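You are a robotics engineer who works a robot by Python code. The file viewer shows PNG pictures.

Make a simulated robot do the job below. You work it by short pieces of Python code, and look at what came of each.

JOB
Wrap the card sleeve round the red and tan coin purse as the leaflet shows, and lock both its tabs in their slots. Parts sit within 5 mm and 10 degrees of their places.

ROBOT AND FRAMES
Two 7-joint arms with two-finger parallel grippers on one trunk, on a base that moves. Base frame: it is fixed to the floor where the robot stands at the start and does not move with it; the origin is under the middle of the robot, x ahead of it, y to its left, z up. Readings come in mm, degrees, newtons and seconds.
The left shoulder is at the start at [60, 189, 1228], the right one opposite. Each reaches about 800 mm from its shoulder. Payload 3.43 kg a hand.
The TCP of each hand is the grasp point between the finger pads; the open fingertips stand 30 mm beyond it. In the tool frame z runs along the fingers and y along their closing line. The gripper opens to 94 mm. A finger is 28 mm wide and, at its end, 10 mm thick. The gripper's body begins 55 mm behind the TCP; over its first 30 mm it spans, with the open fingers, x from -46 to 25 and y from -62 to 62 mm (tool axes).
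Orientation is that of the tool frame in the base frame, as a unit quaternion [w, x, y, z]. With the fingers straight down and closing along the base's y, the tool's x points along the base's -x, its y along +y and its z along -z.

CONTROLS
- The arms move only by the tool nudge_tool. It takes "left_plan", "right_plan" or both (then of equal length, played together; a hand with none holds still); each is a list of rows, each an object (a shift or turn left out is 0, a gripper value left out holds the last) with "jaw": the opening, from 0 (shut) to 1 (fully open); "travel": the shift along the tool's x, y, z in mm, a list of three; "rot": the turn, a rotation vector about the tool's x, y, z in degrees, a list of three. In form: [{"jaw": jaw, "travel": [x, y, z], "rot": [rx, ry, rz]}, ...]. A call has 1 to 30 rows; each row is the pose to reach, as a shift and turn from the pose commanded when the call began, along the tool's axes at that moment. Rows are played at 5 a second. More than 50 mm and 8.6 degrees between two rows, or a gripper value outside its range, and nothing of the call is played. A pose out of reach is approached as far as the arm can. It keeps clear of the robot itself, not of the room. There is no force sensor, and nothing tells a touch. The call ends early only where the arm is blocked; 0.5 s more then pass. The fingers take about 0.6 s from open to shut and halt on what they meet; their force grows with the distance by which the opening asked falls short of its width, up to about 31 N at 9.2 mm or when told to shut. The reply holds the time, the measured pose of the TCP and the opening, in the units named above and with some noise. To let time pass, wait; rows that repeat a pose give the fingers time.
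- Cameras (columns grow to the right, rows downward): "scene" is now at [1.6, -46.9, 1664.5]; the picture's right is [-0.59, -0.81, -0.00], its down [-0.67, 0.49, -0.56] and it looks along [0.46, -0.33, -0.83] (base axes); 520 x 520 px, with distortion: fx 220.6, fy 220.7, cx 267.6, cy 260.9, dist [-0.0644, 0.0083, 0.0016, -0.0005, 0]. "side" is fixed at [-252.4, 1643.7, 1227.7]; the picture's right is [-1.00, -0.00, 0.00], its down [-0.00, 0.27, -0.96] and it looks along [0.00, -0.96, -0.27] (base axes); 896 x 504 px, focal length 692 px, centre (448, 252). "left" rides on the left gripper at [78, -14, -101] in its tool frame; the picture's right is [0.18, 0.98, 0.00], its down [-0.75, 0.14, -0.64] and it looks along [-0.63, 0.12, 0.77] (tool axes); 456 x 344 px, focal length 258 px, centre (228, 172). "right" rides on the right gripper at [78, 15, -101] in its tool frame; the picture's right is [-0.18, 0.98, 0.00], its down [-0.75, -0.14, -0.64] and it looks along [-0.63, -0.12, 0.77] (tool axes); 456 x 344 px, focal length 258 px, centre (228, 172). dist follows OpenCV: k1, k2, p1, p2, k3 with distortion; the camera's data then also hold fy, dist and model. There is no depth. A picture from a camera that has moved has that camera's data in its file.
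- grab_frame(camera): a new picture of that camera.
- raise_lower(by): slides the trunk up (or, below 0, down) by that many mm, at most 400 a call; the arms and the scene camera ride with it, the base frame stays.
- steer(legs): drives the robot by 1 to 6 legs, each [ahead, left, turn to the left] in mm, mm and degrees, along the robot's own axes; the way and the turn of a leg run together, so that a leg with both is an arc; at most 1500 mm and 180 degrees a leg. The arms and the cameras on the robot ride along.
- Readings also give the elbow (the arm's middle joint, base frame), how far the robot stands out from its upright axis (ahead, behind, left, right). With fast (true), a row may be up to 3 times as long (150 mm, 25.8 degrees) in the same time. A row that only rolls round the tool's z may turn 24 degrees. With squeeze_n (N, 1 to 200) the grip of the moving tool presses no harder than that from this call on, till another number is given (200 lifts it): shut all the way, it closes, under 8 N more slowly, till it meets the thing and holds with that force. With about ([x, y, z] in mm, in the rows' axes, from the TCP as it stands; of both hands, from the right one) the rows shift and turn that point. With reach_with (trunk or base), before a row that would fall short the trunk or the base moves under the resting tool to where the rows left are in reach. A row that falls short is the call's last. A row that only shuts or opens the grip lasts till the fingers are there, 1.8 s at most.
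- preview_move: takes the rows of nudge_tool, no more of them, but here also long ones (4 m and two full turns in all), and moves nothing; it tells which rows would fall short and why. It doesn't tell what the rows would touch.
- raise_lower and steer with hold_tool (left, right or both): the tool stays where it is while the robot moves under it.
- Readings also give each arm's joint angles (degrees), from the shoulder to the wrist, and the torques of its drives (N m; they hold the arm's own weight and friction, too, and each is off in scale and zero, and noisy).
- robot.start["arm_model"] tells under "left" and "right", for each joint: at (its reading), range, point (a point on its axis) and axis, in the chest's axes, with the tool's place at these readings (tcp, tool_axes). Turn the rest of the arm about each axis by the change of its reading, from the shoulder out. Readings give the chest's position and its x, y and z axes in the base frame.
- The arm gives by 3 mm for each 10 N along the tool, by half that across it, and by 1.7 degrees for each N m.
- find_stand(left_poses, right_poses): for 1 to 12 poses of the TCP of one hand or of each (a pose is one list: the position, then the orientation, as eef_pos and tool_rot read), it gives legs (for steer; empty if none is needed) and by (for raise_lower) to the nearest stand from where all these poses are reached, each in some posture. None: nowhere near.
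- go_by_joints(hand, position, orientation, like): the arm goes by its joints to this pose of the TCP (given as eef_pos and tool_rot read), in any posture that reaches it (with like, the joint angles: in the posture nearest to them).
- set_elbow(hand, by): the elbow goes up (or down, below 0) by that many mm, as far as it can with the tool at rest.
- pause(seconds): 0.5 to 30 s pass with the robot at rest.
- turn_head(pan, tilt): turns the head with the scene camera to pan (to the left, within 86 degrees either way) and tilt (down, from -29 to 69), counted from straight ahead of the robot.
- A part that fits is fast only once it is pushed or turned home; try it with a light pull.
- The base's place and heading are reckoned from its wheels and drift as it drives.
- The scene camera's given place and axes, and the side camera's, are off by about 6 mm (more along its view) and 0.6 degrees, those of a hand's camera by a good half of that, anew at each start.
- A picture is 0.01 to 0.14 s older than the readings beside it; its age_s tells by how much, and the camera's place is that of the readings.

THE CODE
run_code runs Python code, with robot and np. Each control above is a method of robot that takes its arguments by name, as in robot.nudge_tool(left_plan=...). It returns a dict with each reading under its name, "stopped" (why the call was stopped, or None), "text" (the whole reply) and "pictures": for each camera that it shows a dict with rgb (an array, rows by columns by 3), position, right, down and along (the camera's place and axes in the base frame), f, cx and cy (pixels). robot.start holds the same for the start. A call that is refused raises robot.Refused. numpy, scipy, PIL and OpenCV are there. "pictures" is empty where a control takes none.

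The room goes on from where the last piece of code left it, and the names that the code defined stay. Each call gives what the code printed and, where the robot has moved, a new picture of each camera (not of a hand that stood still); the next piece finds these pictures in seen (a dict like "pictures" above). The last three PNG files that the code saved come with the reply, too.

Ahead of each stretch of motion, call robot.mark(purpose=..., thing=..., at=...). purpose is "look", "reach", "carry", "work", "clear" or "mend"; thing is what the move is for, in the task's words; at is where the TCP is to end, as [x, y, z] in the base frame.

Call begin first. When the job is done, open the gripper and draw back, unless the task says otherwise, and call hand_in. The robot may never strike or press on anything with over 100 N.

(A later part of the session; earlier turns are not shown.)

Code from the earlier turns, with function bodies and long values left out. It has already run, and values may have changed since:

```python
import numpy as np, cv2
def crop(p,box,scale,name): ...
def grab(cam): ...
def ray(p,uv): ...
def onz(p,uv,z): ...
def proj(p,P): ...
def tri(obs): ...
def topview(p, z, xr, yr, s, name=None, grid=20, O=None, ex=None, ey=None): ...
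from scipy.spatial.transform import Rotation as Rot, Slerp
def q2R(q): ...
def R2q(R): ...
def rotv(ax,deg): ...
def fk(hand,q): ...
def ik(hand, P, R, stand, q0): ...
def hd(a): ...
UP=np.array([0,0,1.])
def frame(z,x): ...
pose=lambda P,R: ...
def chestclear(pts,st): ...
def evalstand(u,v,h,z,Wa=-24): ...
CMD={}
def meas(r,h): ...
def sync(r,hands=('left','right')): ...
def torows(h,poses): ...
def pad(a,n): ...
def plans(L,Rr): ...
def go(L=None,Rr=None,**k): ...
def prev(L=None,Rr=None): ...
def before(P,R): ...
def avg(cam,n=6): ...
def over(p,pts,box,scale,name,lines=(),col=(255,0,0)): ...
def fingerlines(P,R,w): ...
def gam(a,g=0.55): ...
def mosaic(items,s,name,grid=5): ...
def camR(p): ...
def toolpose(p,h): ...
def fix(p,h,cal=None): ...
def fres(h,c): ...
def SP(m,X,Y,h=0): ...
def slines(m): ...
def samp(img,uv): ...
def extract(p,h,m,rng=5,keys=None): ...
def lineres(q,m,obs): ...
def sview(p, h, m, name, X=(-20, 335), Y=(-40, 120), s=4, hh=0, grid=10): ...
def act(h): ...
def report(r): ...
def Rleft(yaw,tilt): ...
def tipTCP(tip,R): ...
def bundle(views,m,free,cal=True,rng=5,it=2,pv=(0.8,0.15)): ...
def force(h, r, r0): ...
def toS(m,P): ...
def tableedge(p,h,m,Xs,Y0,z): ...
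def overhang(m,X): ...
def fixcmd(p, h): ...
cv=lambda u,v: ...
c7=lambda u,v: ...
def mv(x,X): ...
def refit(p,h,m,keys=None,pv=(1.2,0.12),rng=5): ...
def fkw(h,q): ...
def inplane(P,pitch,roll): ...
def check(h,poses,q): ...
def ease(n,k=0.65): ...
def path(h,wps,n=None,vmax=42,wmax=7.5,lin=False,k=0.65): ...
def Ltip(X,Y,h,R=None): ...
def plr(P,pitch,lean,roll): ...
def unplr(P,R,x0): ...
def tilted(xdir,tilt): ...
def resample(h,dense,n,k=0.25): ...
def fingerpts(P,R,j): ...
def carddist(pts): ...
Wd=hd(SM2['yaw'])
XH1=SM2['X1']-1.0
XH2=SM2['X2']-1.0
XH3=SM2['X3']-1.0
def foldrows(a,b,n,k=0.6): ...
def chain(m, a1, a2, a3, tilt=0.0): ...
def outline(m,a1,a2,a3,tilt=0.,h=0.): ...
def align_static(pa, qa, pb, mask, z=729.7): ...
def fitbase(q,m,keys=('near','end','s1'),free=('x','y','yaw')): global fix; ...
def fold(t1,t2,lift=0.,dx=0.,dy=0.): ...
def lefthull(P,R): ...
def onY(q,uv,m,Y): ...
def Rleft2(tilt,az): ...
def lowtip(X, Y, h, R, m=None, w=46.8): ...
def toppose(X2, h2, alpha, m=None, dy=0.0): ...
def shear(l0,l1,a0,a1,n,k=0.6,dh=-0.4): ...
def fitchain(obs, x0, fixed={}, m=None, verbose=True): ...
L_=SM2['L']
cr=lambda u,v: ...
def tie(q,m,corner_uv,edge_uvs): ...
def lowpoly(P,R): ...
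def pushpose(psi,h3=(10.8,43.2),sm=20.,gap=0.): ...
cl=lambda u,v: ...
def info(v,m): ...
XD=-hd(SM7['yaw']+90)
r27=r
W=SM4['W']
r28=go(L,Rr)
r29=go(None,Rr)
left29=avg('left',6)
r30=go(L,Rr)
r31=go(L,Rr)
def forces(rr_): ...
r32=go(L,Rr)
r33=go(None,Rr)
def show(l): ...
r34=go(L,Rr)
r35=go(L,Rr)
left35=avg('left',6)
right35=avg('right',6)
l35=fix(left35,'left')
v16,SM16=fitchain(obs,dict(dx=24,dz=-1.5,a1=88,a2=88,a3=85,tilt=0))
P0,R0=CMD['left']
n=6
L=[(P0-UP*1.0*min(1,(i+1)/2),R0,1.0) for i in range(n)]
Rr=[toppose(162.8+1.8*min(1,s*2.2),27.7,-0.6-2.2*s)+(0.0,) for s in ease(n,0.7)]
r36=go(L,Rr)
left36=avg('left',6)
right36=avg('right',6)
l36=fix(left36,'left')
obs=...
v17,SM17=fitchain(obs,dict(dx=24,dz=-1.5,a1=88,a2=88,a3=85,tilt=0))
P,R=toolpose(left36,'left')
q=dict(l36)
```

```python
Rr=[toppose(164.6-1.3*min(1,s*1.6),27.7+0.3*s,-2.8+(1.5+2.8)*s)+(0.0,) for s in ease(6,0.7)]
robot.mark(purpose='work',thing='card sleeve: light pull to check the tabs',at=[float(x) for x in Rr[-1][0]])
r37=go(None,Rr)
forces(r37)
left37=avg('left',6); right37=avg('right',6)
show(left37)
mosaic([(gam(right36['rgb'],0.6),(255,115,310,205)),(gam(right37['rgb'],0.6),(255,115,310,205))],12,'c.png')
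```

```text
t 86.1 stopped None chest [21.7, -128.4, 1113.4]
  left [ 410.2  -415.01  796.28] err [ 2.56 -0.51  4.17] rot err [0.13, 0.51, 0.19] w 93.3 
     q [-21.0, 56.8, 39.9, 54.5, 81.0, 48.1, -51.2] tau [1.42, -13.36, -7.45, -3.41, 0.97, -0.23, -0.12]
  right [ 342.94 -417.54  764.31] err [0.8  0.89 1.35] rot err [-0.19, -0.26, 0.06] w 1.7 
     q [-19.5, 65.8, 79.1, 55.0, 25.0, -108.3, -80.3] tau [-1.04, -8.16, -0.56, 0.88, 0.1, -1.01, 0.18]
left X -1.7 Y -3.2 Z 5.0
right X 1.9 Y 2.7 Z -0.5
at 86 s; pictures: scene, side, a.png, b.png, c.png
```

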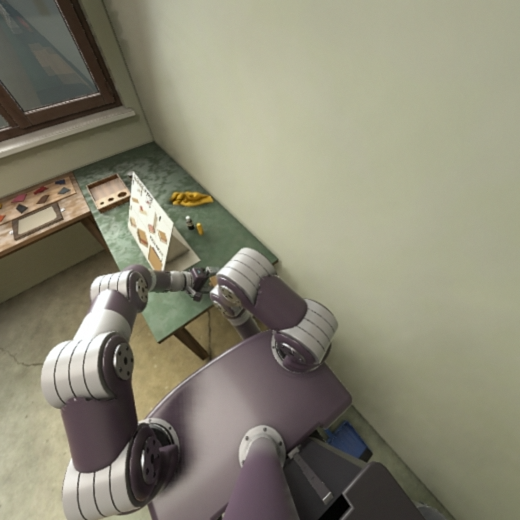

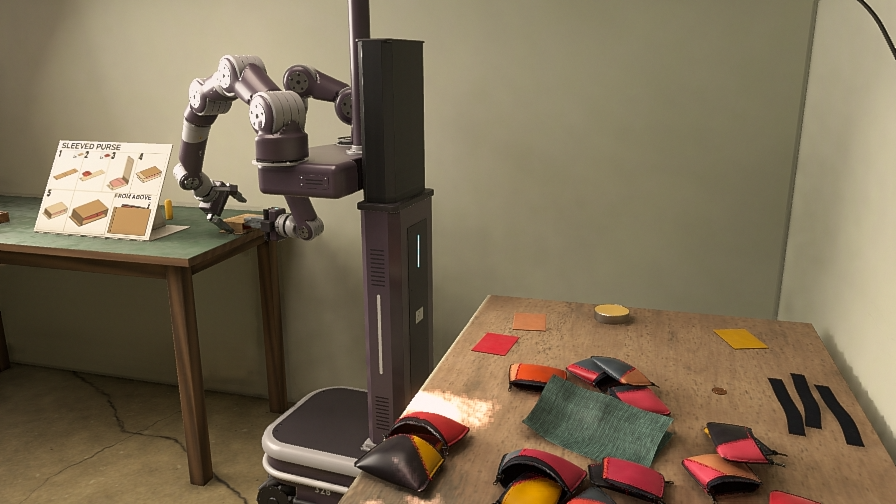

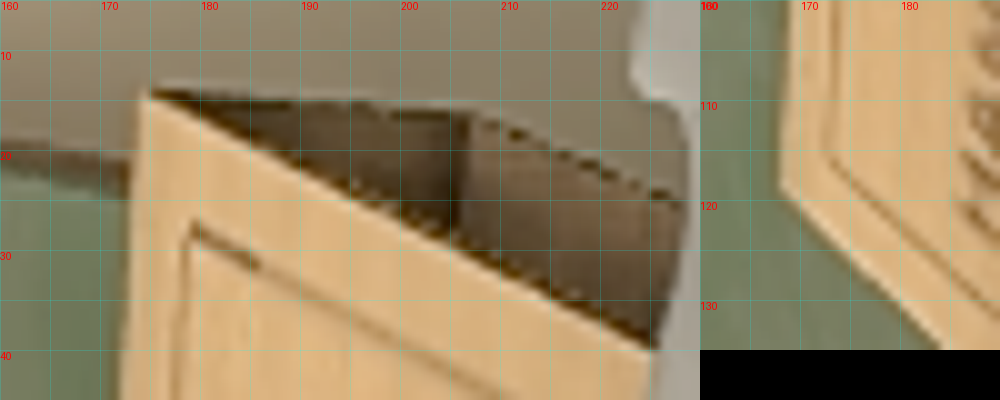

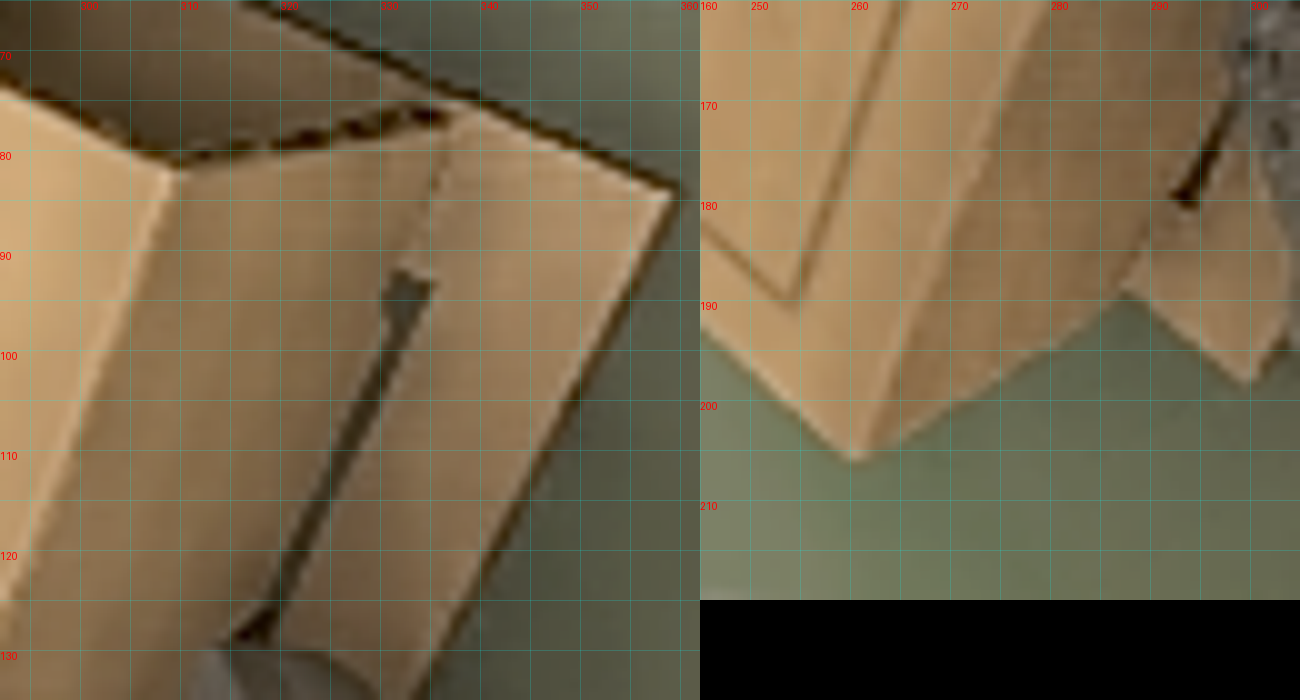

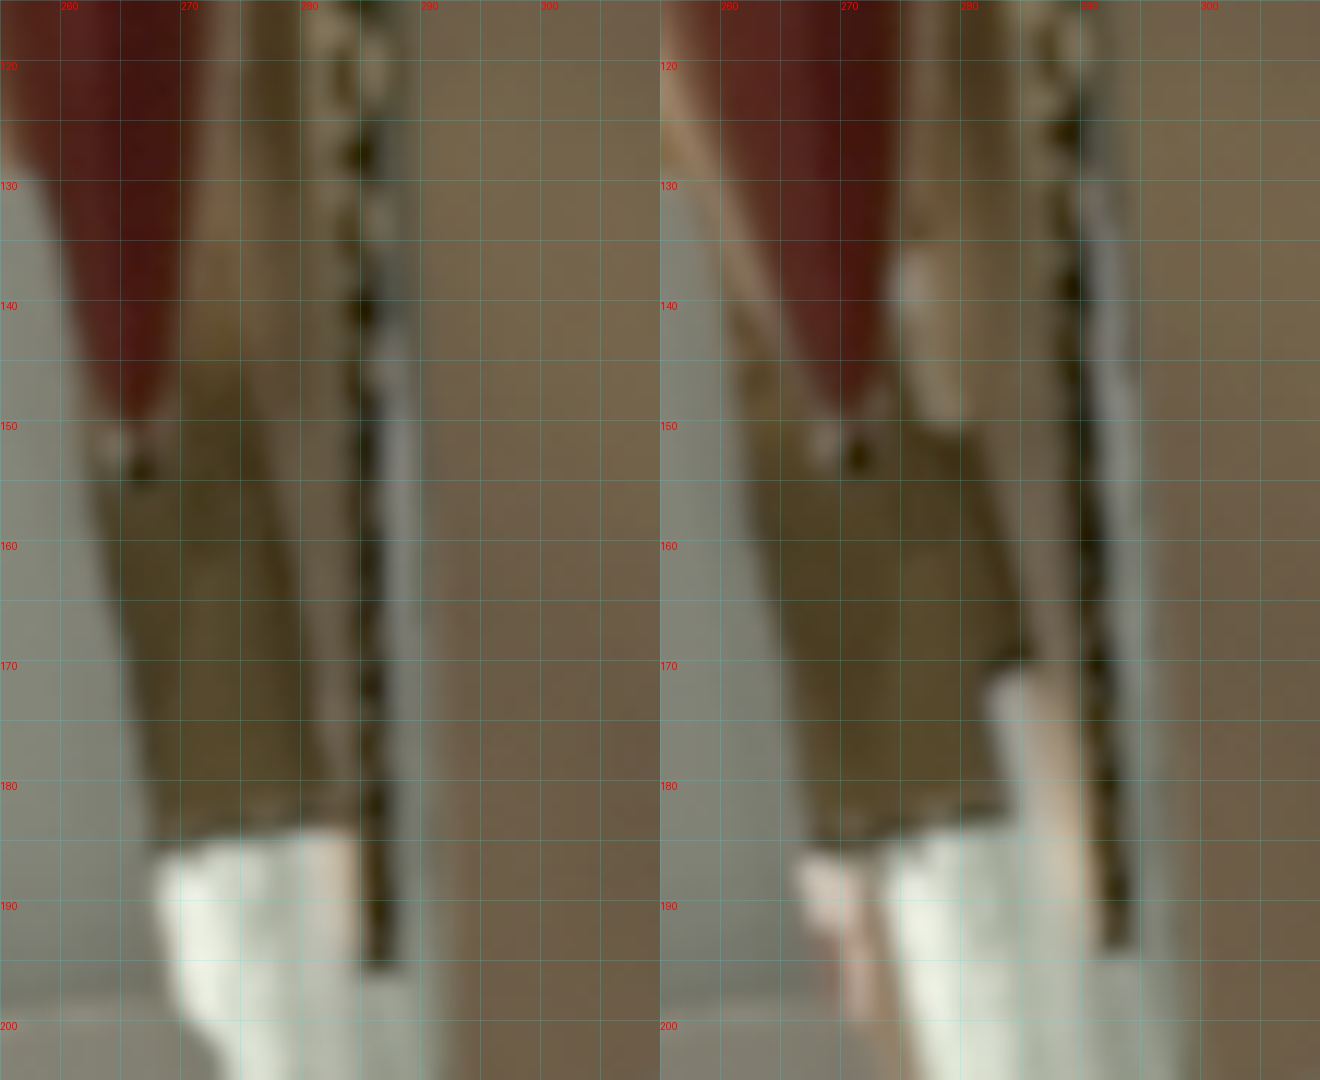

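```python
l37=fix(left37,'left')
obs=[(l37,(359.4,84.2),0,0,0,0),(l37,(300.1,198.6),0,0,W,0),(l37,(335.6,93.3),0,9.4,9.1,0),(l37,(294.2,181.2),0,9.4,W-9.1,0),
(l37,(337.5,77.3),3,L_,0,-3),(l37,(332.7,75.4),3,L_,0,0),(l37,(174.0,13.8),2,XH2,0,-3),(l37,(167.8,118.8),2,XH2,W,-3),
(l37,(207.3,16.6),0,XH1-1.5,0,0),(l37,(310.2,82.4),3,XH3,0,-3),(l37,(261.8,206.2),3,XH3,W,-3),(l37,(285.6,190.8),3,L_,W,-3)]
v18,SM18=fitchain(obs,dict(dx=24,dz=-1.5,a1=88,a2=88,a3=85,tilt=0)); info(v18,SM18)
P,R=toolpose(left37,'left')
print('low',toS(SM18,P+R@np.array([0,56.8,30])),'up',toS(SM18,P+R@np.array([0,46.8,30])))
def jac(h,r):
    q=np.array(r[h+'_joint angles']); J=np.zeros((6,7)); p0,R0,_=fk(h,q)
    for i in range(7):
        d=q.copy(); d[i]+=0.01; p,R,_=fk(h,d); J[:3,i]=(p-p0)/1000/np.radians(.01); J[3:,i]=Rot.from_matrix(R@R0.T).as_rotvec()/np.radians(.01)
    A=np.array([XD,Wd,UP])@np.array(r['chest axes']).T
    return np.vstack([A@J[:3],A@J[3:]])
RS={27:r27,28:r28,29:r29,30:r30,31:r31,32:r32,33:r33,34:r34,35:r35,36:r36,37:r37}
print(jac('right',r36))
for k,rr_ in RS.items():
    dt=np.array(rr_['right_joint torques'])-np.array(r37['right_joint torques']); J=jac('right',rr_)
    wt=1/np.array([.6,.6,.6,.4,.15,.15,.1])
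    w=np.linalg.lstsq(J.T*wt[:,None],-dt*wt,rcond=None)[0]
    print(k,'F',np.round(w[:3],1),'M',np.round(w[3:],2),'dt',dt)
print(r37['text'])
```

```text
{'dx': (29.59, 0.18), 'dy': (-0.37, 0.13), 'dz': (-0.67, 0.35), 'dyaw': (-0.19, 0.07), 'a1': (91.77, 0.43), 'a2': (86.62, 0.5), 'a3': (94.81, 0.43), 'tilt': (0.19, 0.16)} 
res [-0.3, 0.3, -0.1, -0.3, 0.0, 0.3, 0.2, -0.1, 0.3, -0.4, 0.2, -0.7, -0.5, 0.1, 0.3, 0.1, 0.3, 0.1, 0.0, 0.5, -0.6, 0.3, 0.2, -0.2]
hinge 3 [10.65  0.   31.83] tab end [12.51  0.    0.52] alpha 1.4
low [ 2.07 42.46  1.43] up [ 8.49 42.53  9.1 ]
[[ 0.34  0.14  0.16  0.1   0.19  0.03 -0.  ]
 [ 0.06 -0.32 -0.38 -0.24  0.    0.   -0.  ]
 [ 0.   -0.34 -0.19 -0.13  0.03 -0.2   0.  ]
 [ 0.   -0.92 -0.92 -0.92  0.14 -0.99  0.  ]
 [ 0.   -0.4  -0.4  -0.4  -0.31 -0.    1.  ]
 [-1.   -0.   -0.   -0.   -0.94 -0.14  0.02]]
27 F [ 0.6 -3.6 -3.9] M [ 1.24  0.02 -0.27] dt [-0.17 -1.3  -1.15 -0.16 -0.43  0.36 -0.03]
28 F [-3.3 -4.8 -2.3] M [ 0.96  0.11 -0.48] dt [ 1.02 -0.73 -0.61  0.    0.12  0.52 -0.11]
29 F [-3.2 -2.4 -0.2] M [1.19 0.29 0.12] dt [ 1.36  0.94  0.74  1.03  0.6   1.28 -0.29]
30 F [-13.3  -3.1  -8.4] M [ 1.99  0.32 -0.9 ] dt [ 3.83  0.06  1.46  1.66  1.75  0.58 -0.29]
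31 F [ 1.  -3.1 -7.4] M [1.44 0.18 0.  ] dt [-0.1  -2.28 -1.16 -0.42 -0.11 -0.1  -0.19]
32 F [-2.2 -1.7 -1.1] M [ 0.66  0.02 -0.27] dt [ 0.57  0.06  0.03  0.34  0.11  0.46 -0.02]
33 F [2.6 3.3 0.7] M [ 0.18 -0.03  0.9 ] dt [-0.18  1.05  1.34  0.72  0.29  0.38  0.02]
34 F [-5.2 -5.  -1.4] M [ 1.09 -0.07 -1.25] dt [ 0.8  -0.35 -0.31  0.14 -0.31  0.78  0.07]
35 F [ 0.7 -1.8  1.6] M [0.97 0.29 0.05] dt [-0.07  0.93  0.43  0.76 -0.17  1.28 -0.3 ]
36 F [-10.   -5.   13.1] M [ 0.62  0.9  -0.95] dt [ 2.76  4.99  3.54  2.31  0.86  3.46 -0.89]
37 F [0. 0. 0.] M [0. 0. 0.] dt [0. 0. 0. 0. 0. 0. 0.]
clock: 86.1
left_eef_pos: [410.3, -415.0, 794.9]
left_tool_rot: [-0.094, 0.195, 0.885, -0.412]
left_grip_width: 93.3
left_joint angles: [-21.0, 56.8, 39.9, 54.5, 81.0, 48.1, -51.2]
left_joint torques: [1.42, -13.36, -7.45, -3.41, 0.97, -0.23, -0.12]
left_elbow: [357.7, -165.0, 1151.5]
right_eef_pos: [343.1, -416.9, 764.9]
right_tool_rot: [0.388, -0.371, 0.601, -0.592]
right_grip_width: 1.7
right_joint angles: [-19.5, 65.8, 79.1, 55.0, 25.0, -108.3, -80.3]
right_joint torques: [-1.04, -8.16, -0.56, 0.88, 0.1, -1.01, 0.18]
right_elbow: [215.9, -330.7, 1028.2]
right joints allow a turn about the tool's z of: [250.0, -90.0]
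trunk travel left (down, up): [-683.0, 307.0]
robot x, y, heading: [19.0, -124.4, -21.0]
stands out: [533.0, 242.0, 273.0, 273.0]
chest position: [21.7, -128.4, 1113.4]
chest axes: [[0.9336, -0.3583, -0.0011], [0.3583, 0.9336, 0.0001], [0.001, -0.0005, 1.0]]
head pan, tilt: [-36.1, 55.6]
at 86 s; pictures: none, as the robot has not moved
```

```python
pr_=[(163.6,27.9,1.95),(164.2,27.7,2.5),(164.8,27.6,2.65),(165.1,27.6,2.3),(165.3,27.6,1.5),(165.3,27.7,0.5),(165.3,27.7,-0.35),(165.3,27.7,-0.8)]
Rr=[toppose(*p_)+(0.0,) for p_ in pr_]
robot.mark(purpose='work',thing='card sleeve: lift the tabs clear and put them back into their slots',at=[float(x) for x in Rr[-1][0]])
r38=go(None,Rr)
forces(r38)
left38=avg('left',6); right38=avg('right',6)
show(left38)
mosaic([(gam(right36['rgb'],0.6),(255,115,310,205)),(gam(right38['rgb'],0.6),(255,115,310,205))],12,'c.png')
```

```text
t 88.1 stopped None chest [21.4, -128.3, 1113.6]
  left [ 410.16 -415.19  795.96] err [ 2.51 -0.69  3.85] rot err [0.04, 0.33, 0.25] w 93.4 
     q [-21.0, 56.9, 39.9, 54.4, 81.0, 48.1, -51.3] tau [0.95, -12.86, -7.19, -2.96, 0.96, -0.15, -0.07]
  right [ 342.45 -418.24  762.38] err [1.16 1.98 3.18] rot err [0.43, -0.67, -0.03] w 1.7 
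     q [-18.9, 66.9, 78.7, 54.4, 24.6, -108.7, -82.2] tau [-1.45, -6.54, 0.67, 1.91, -0.7, 0.25, -0.18]
left X -2.3 Y -2.5 Z 5.6
right X 3.5 Y 3.6 Z 5.1
at 88 s; pictures: scene, side, a.png, b.png, c.png
```

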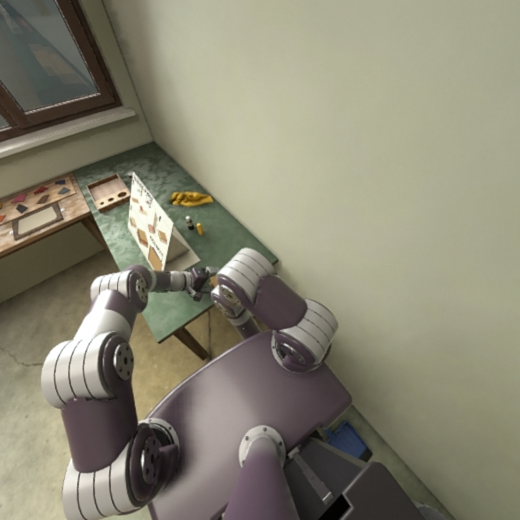

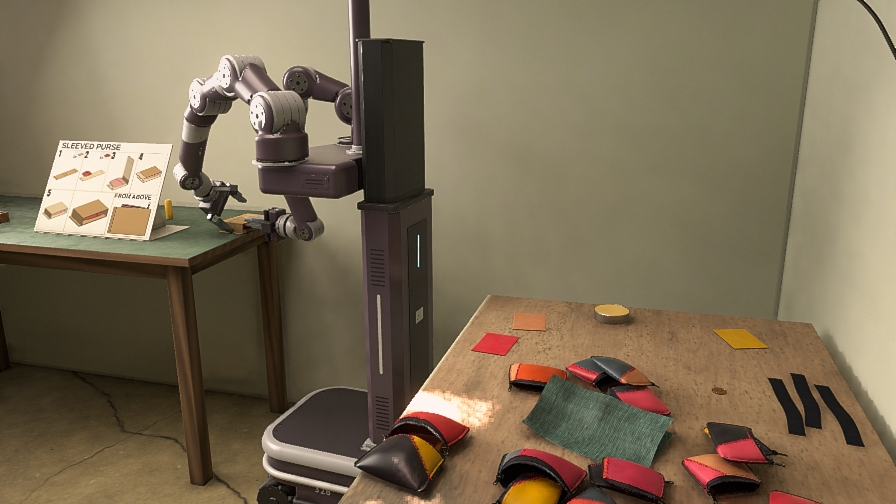

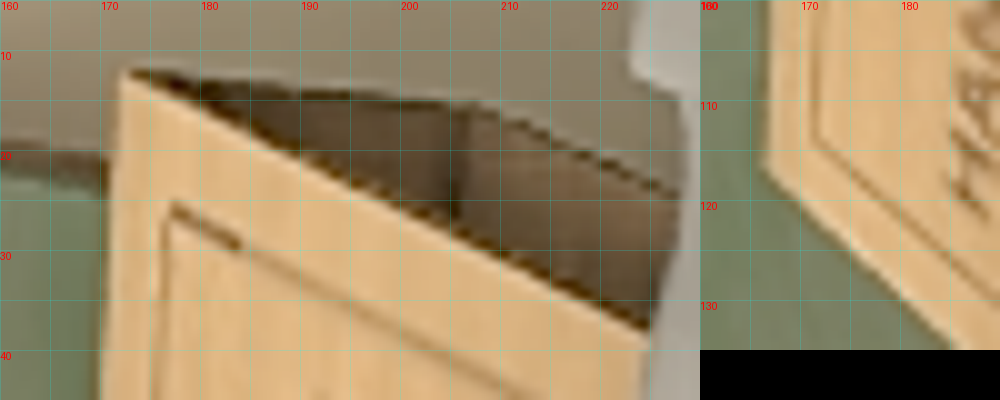

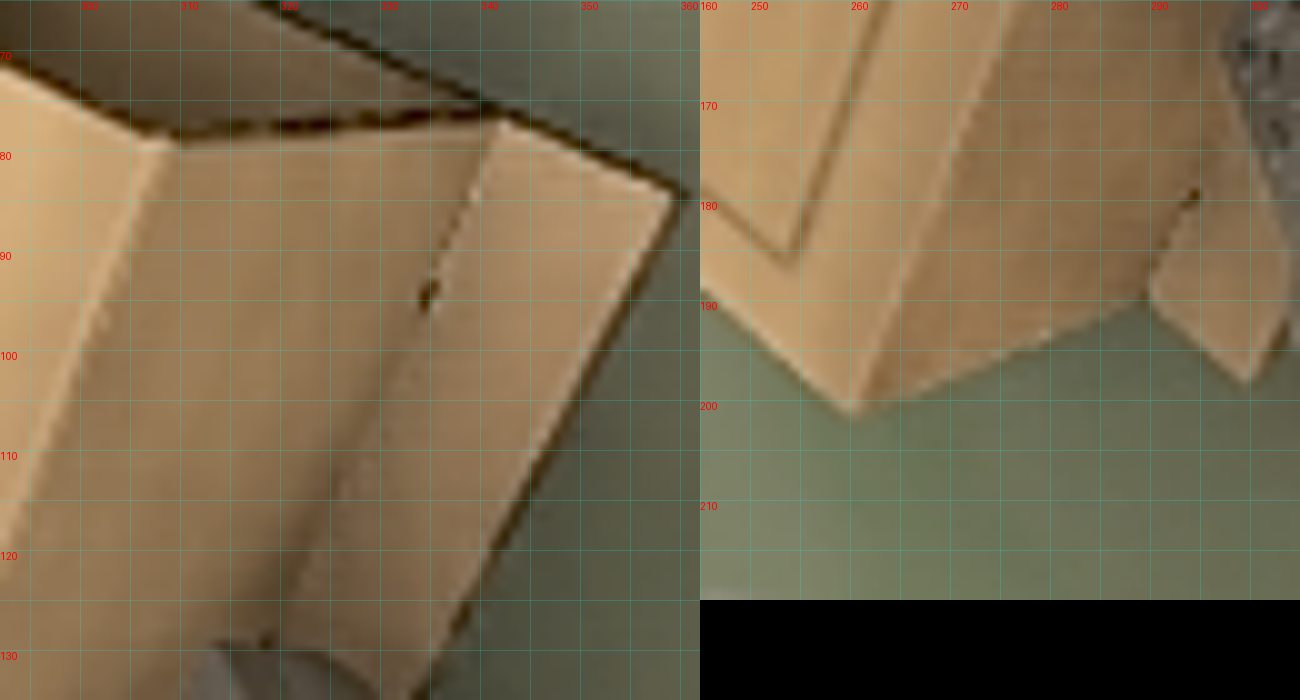

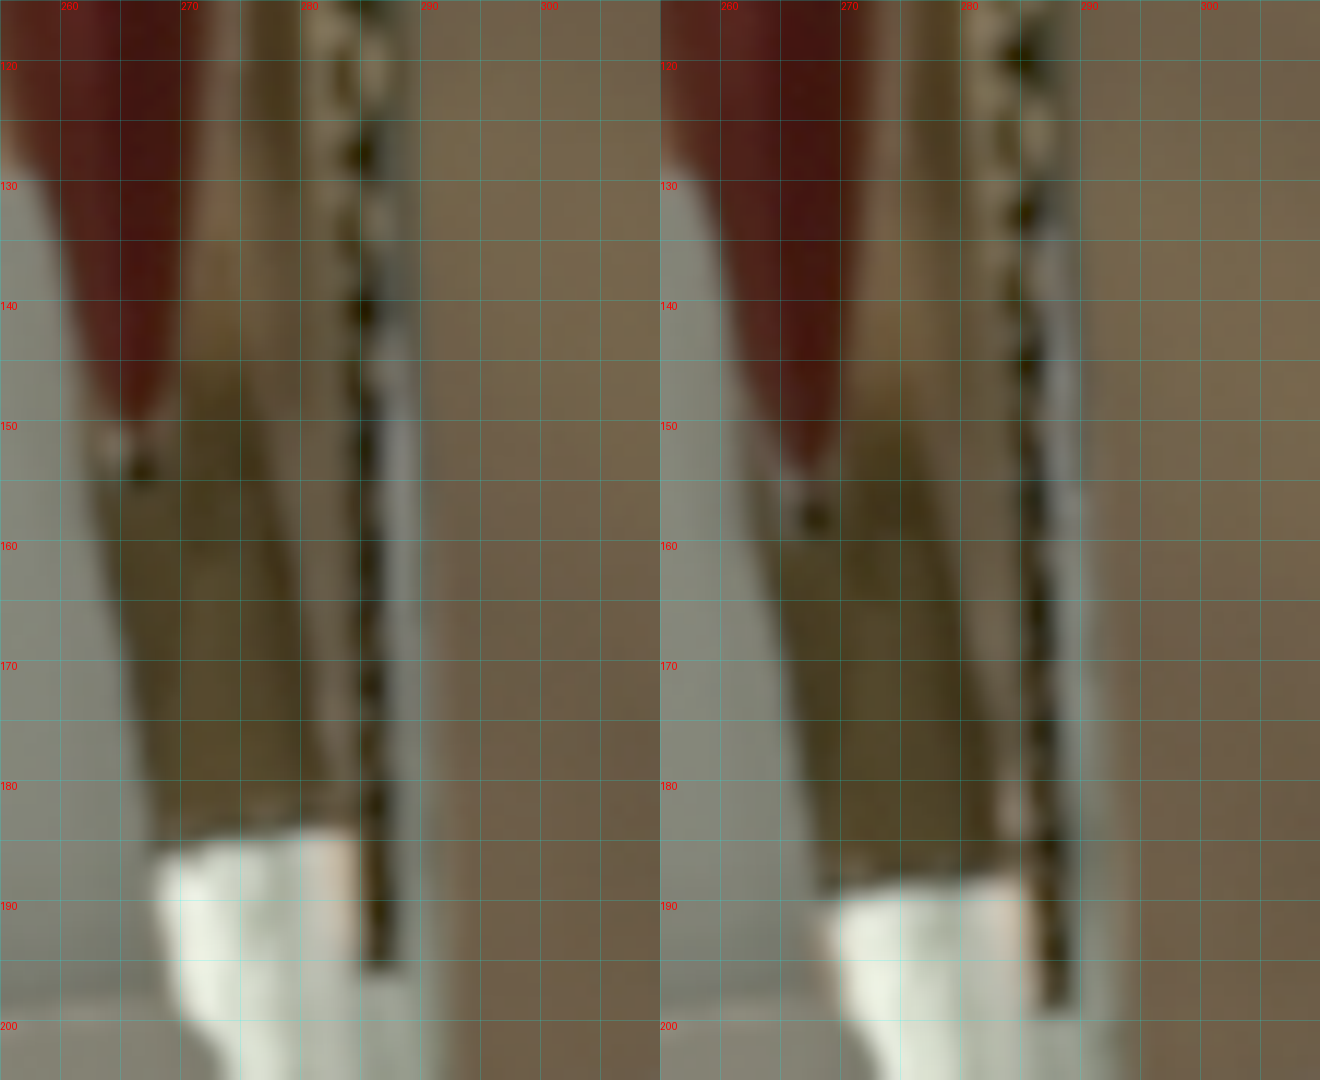

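```python
l38=fix(left38,'left')
obs=[(l38,(360.2,84.8),0,0,0,0),(l38,(300.0,198.7),0,0,W,0),(l38,(336.2,93.6),0,9.4,9.1,0),(l38,(294.6,180.8),0,9.4,W-9.1,0),
(l38,(342.0,77.0),3,L_,0,-3),(l38,(171.9,11.6),2,XH2,0,-3),(l38,(166.2,117.0),2,XH2,W,-3),
(l38,(207.5,15.6),0,XH1-1.5,0,0),(l38,(309.5,79.8),3,XH3,0,-3),(l38,(261.4,201.6),3,XH3,W,-3),(l38,(289.8,190.0),3,L_,W,-3)]
v19,SM19=fitchain(obs,dict(dx=24,dz=-1.5,a1=88,a2=88,a3=85,tilt=0)); info(v19,SM19)
P,R=toolpose(left38,'left')
print('low',toS(SM19,P+R@np.array([0,56.8,30])),'up',toS(SM19,P+R@np.array([0,46.8,30])))
q=dict(l38); q['rgb']=gam(l38['rgb'],0.7)
over(q,[],(240,45,370,225),7,'a.png',outline(SM19,v19['a1'],v19['a2'],v19['a3'],v19['tilt'],-3))
crop(q,(240,45,370,225),7,'b.png')
```

```text
{'dx': (29.21, 0.18), 'dy': (-0.34, 0.14), 'dz': (-0.61, 0.37), 'dyaw': (-0.38, 0.08), 'a1': (85.81, 0.44), 'a2': (94.19, 0.52), 'a3': (85.72, 0.53), 'tilt': (0.12, 0.16)} 
res [-0.3, -0.1, 0.2, -0.3, 0.1, 0.1, 0.0, 0.3, 0.6, -0.1, -0.5, 0.2, 0.3, -0.2, 0.3, 0.1, -0.1, 0.1, -0.0, 0.3, -0.5, -0.4]
hinge 3 [13.76 -0.   28.34] tab end [11.49  0.   -2.94] alpha -0.1
low [ 2.49 42.69  1.05] up [ 8.9  42.75  8.72]
at 88 s; pictures: a.png, b.png
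```

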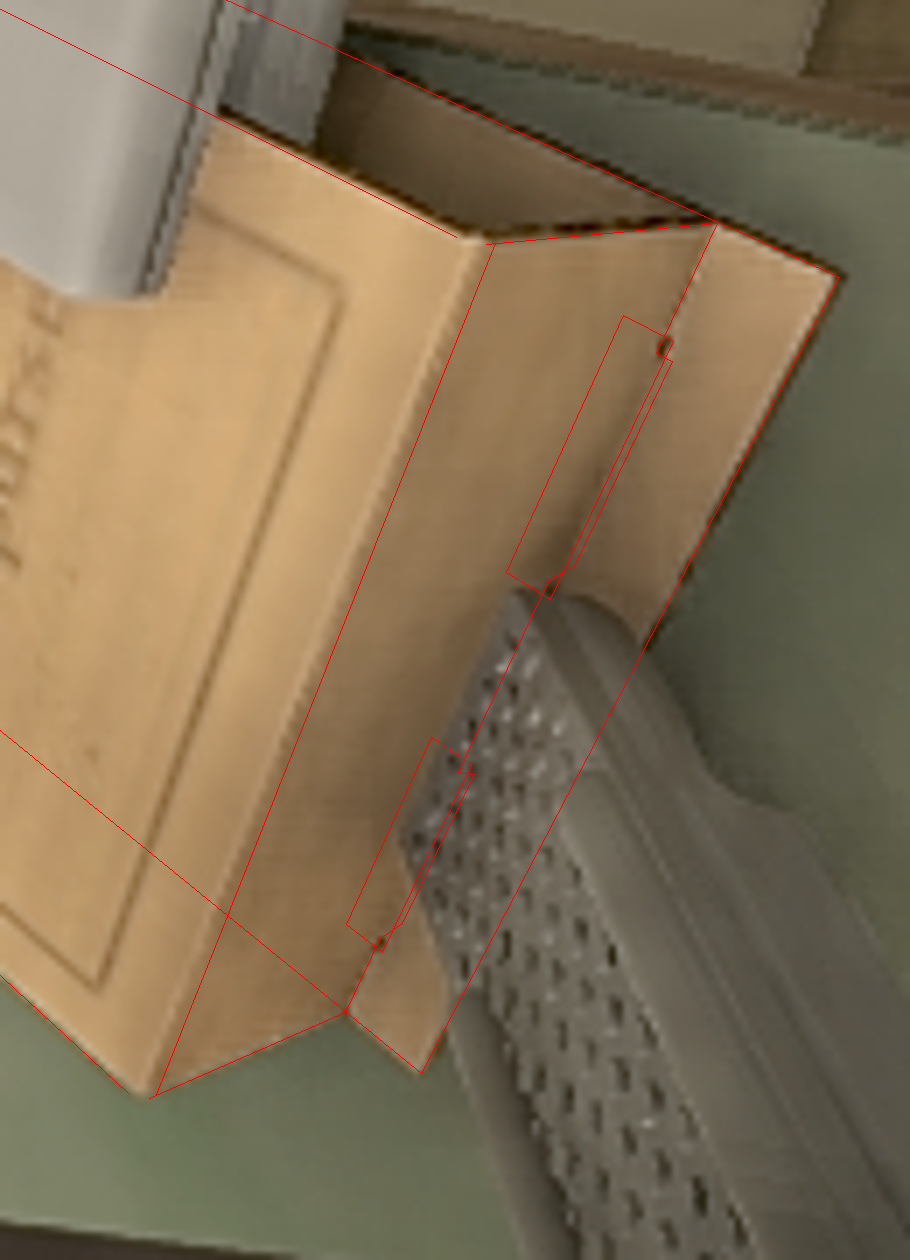

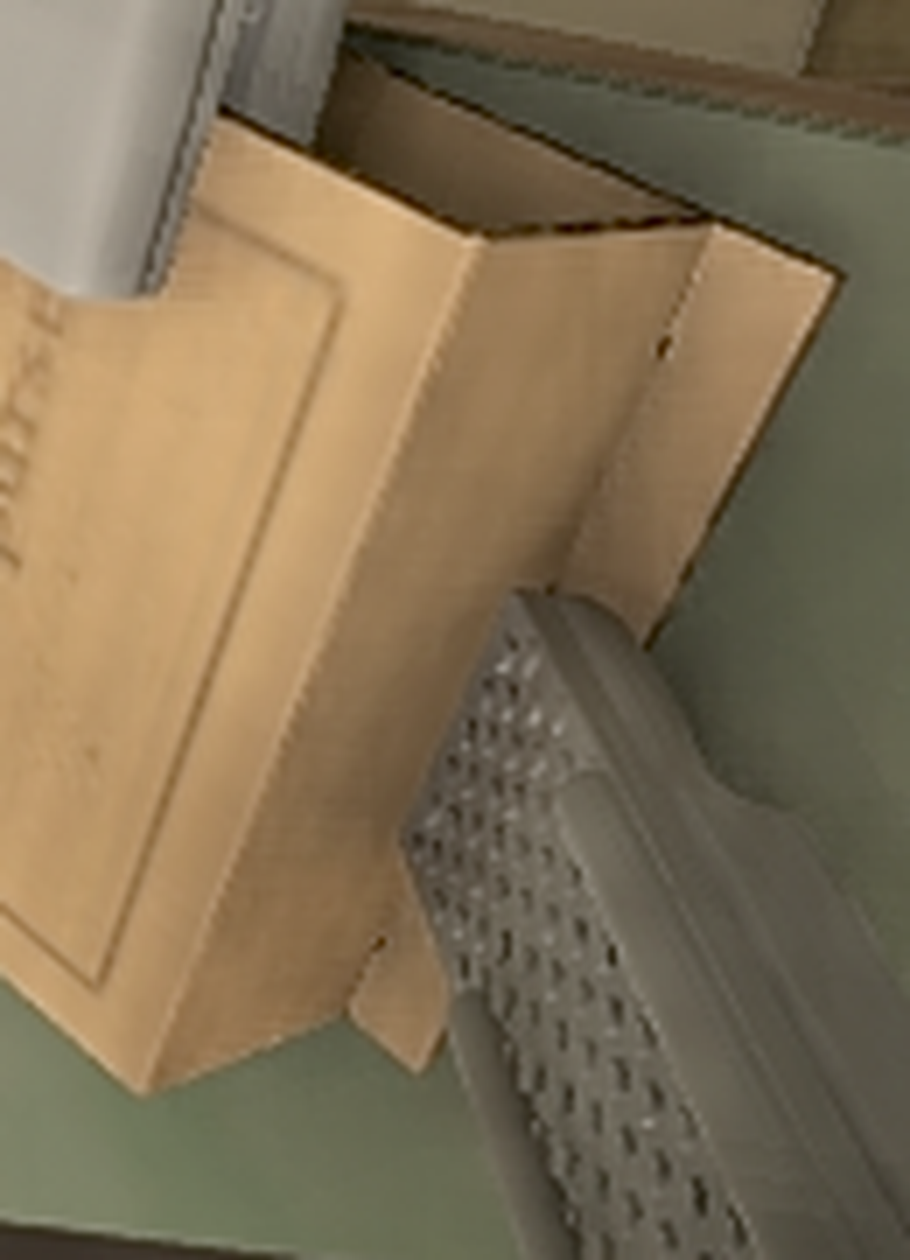

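```python
Rr=[toppose(165.3-2.0*s,27.7,-0.8)+(0.0,) for s in ease(3,0.5)]
robot.mark(purpose='work',thing='card sleeve: square the walls',at=[float(x) for x in Rr[-1][0]])
r39=go(None,Rr)
forces(r39)
left39=avg('left',6); right39=avg('right',6)
show(left39)
mosaic([(gam(right38['rgb'],0.6),(255,115,310,205)),(gam(right39['rgb'],0.6),(255,115,310,205))],12,'c.png')
```

```text
t 88.9 stopped None chest [20.4, -128.3, 1115.7]
  left [ 410.1  -415.35  795.91] err [ 2.46 -0.85  3.81] rot err [0.15, 0.27, 0.24] w 93.4 
     q [-20.9, 57.0, 39.8, 54.4, 80.9, 48.1, -51.2] tau [1.24, -13.86, -7.28, -3.03, 0.87, -0.09, 0.09]
  right [ 341.92 -418.01  761.72] err [-0.23  0.4   2.52] rot err [0.11, -0.81, -0.24] w 1.7 
     q [-19.4, 66.9, 78.6, 54.3, 25.3, -108.5, -82.1] tau [-3.73, -7.48, -0.47, 1.3, -1.69, 0.54, -0.11]
left X -0.7 Y -1.4 Z 3.0
right X 9.9 Y 2.6 Z 6.4
at 89 s; pictures: scene, side, a.png, b.png, c.png
```

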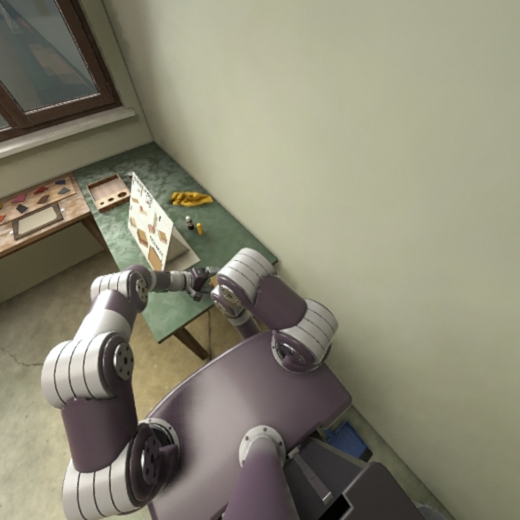

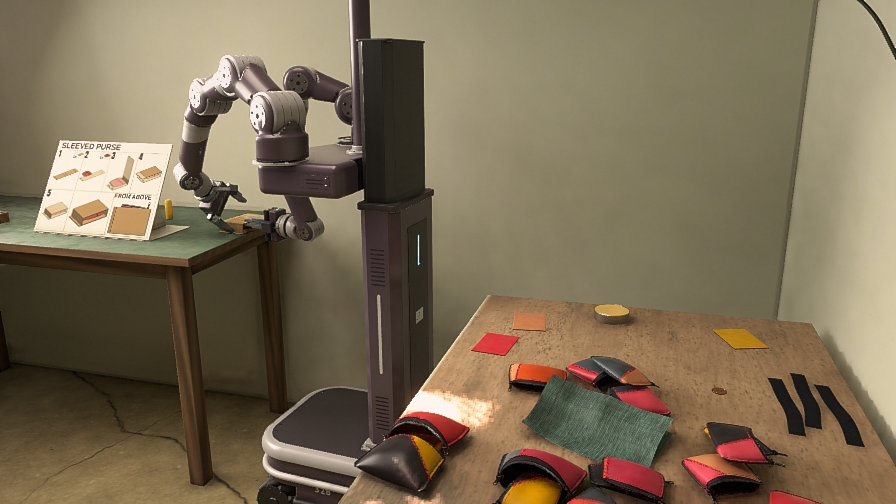

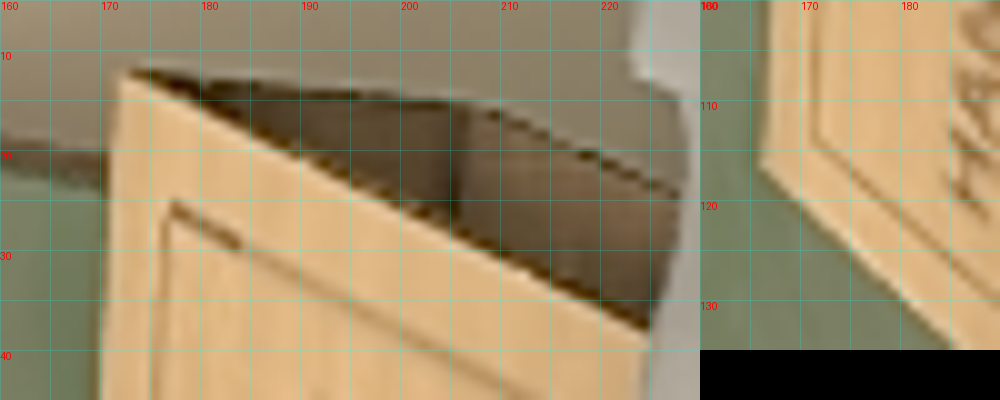

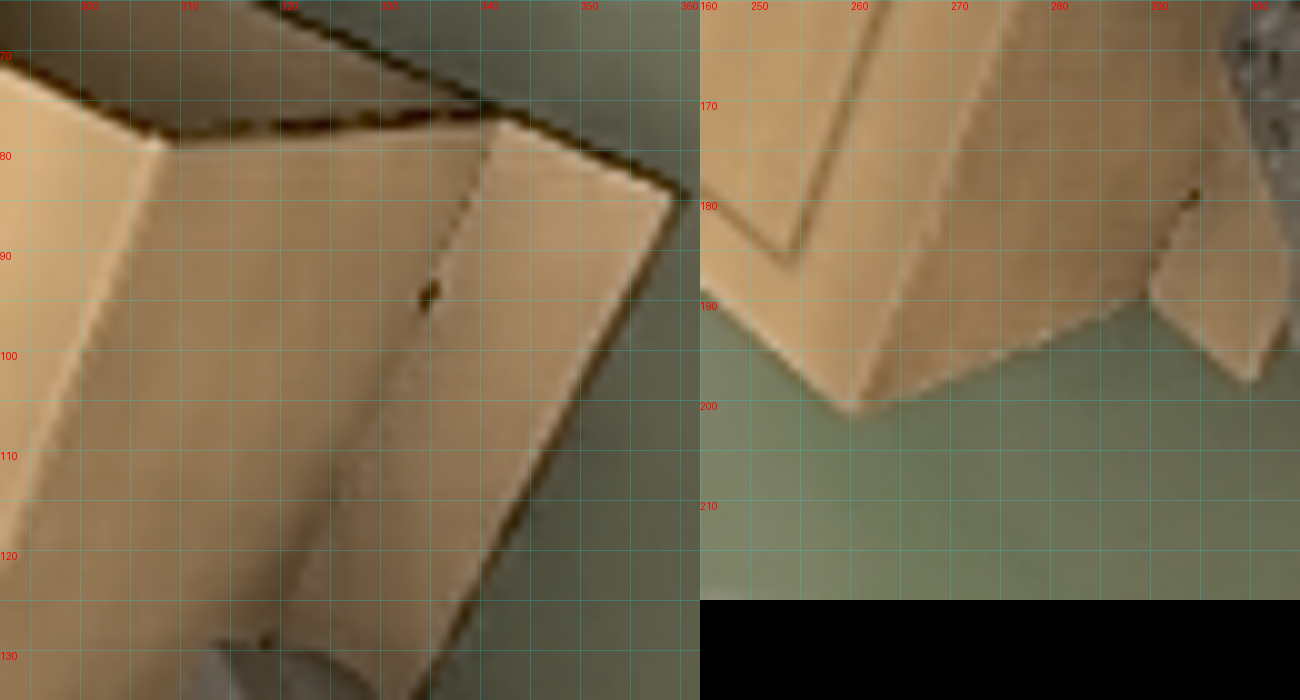

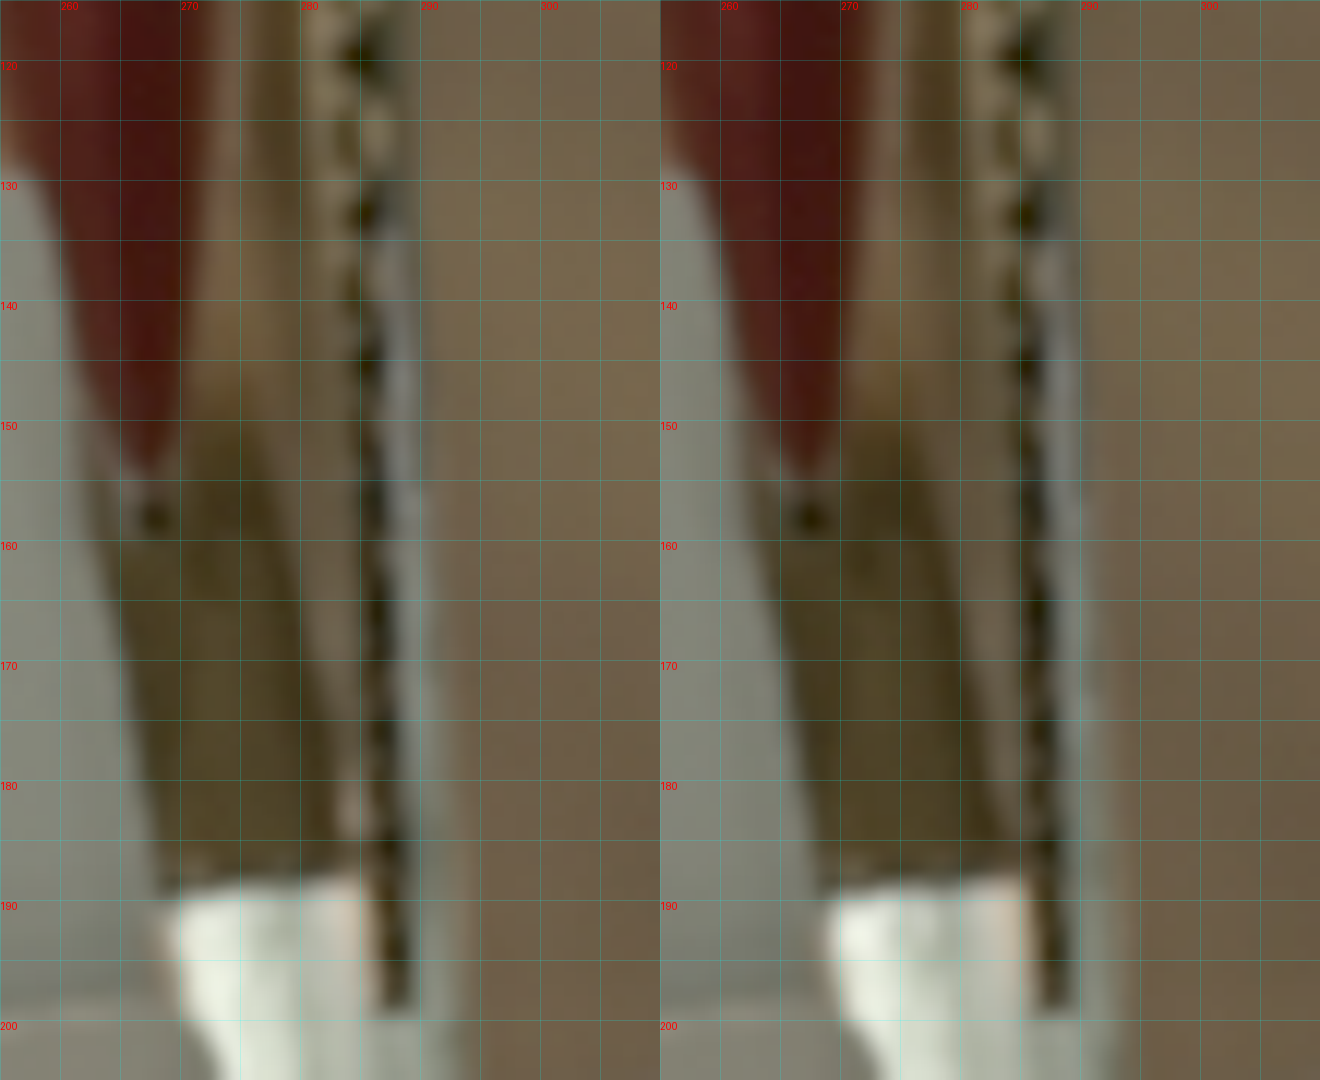

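```python
P0,R0=CMD['left']; Ppin=P0.copy()
offL=[(-0.2,0.8),(-0.8,4),(-1.2,13),(-1,24),(1.5,33.5),(7,36.8),(11.8,35.8),(13.3,32.3),(14,28),(14.6,24.3),(15,22)]
L=[(P0+XD*a+UP*b,R0,1.0) for a,b in offL]
Rr=[toppose(163.3+2.3*min(1,(i+1)/2),27.7,-0.8)+(0.0,) for i in range(len(L))]
robot.mark(purpose='work',thing='card sleeve: press both tabs home',at=[float(x) for x in L[-1][0]])
r40=go(L,Rr)
forces(r40)
left40=avg('left',6); right40=avg('right',6)
crop(gam(left40['rgb'],0.7),(150,0,400,240),5,'a.png')
mosaic([(gam(right39['rgb'],0.6),(255,115,310,205)),(gam(right40['rgb'],0.6),(255,115,310,205))],12,'c.png')
```

```text
t 91.3 stopped None chest [20.4, -127.0, 1113.8]
  left [ 403.43 -425.95  822.58] err [2.1  2.16 8.47] rot err [0.53, 0.0, -0.32] w 91.9 
     q [-22.7, 53.0, 39.4, 56.7, 79.7, 47.4, -48.0] tau [-0.95, -6.78, -3.05, -0.73, 0.18, -1.39, 0.01]
  right [ 340.65 -419.87  761.69] err [-0.52  0.62  2.49] rot err [0.25, -0.62, 0.21] w 1.7 
     q [-18.2, 67.1, 78.5, 54.3, 23.5, -108.6, -82.6] tau [-2.22, -7.59, -0.01, 1.48, -0.52, -0.21, -0.1]
left X -7.3 Y -3.2 Z 18.8
right X 5.1 Y 3.7 Z 2.5
at 91 s; pictures: scene, left, side, a.png, c.png
```

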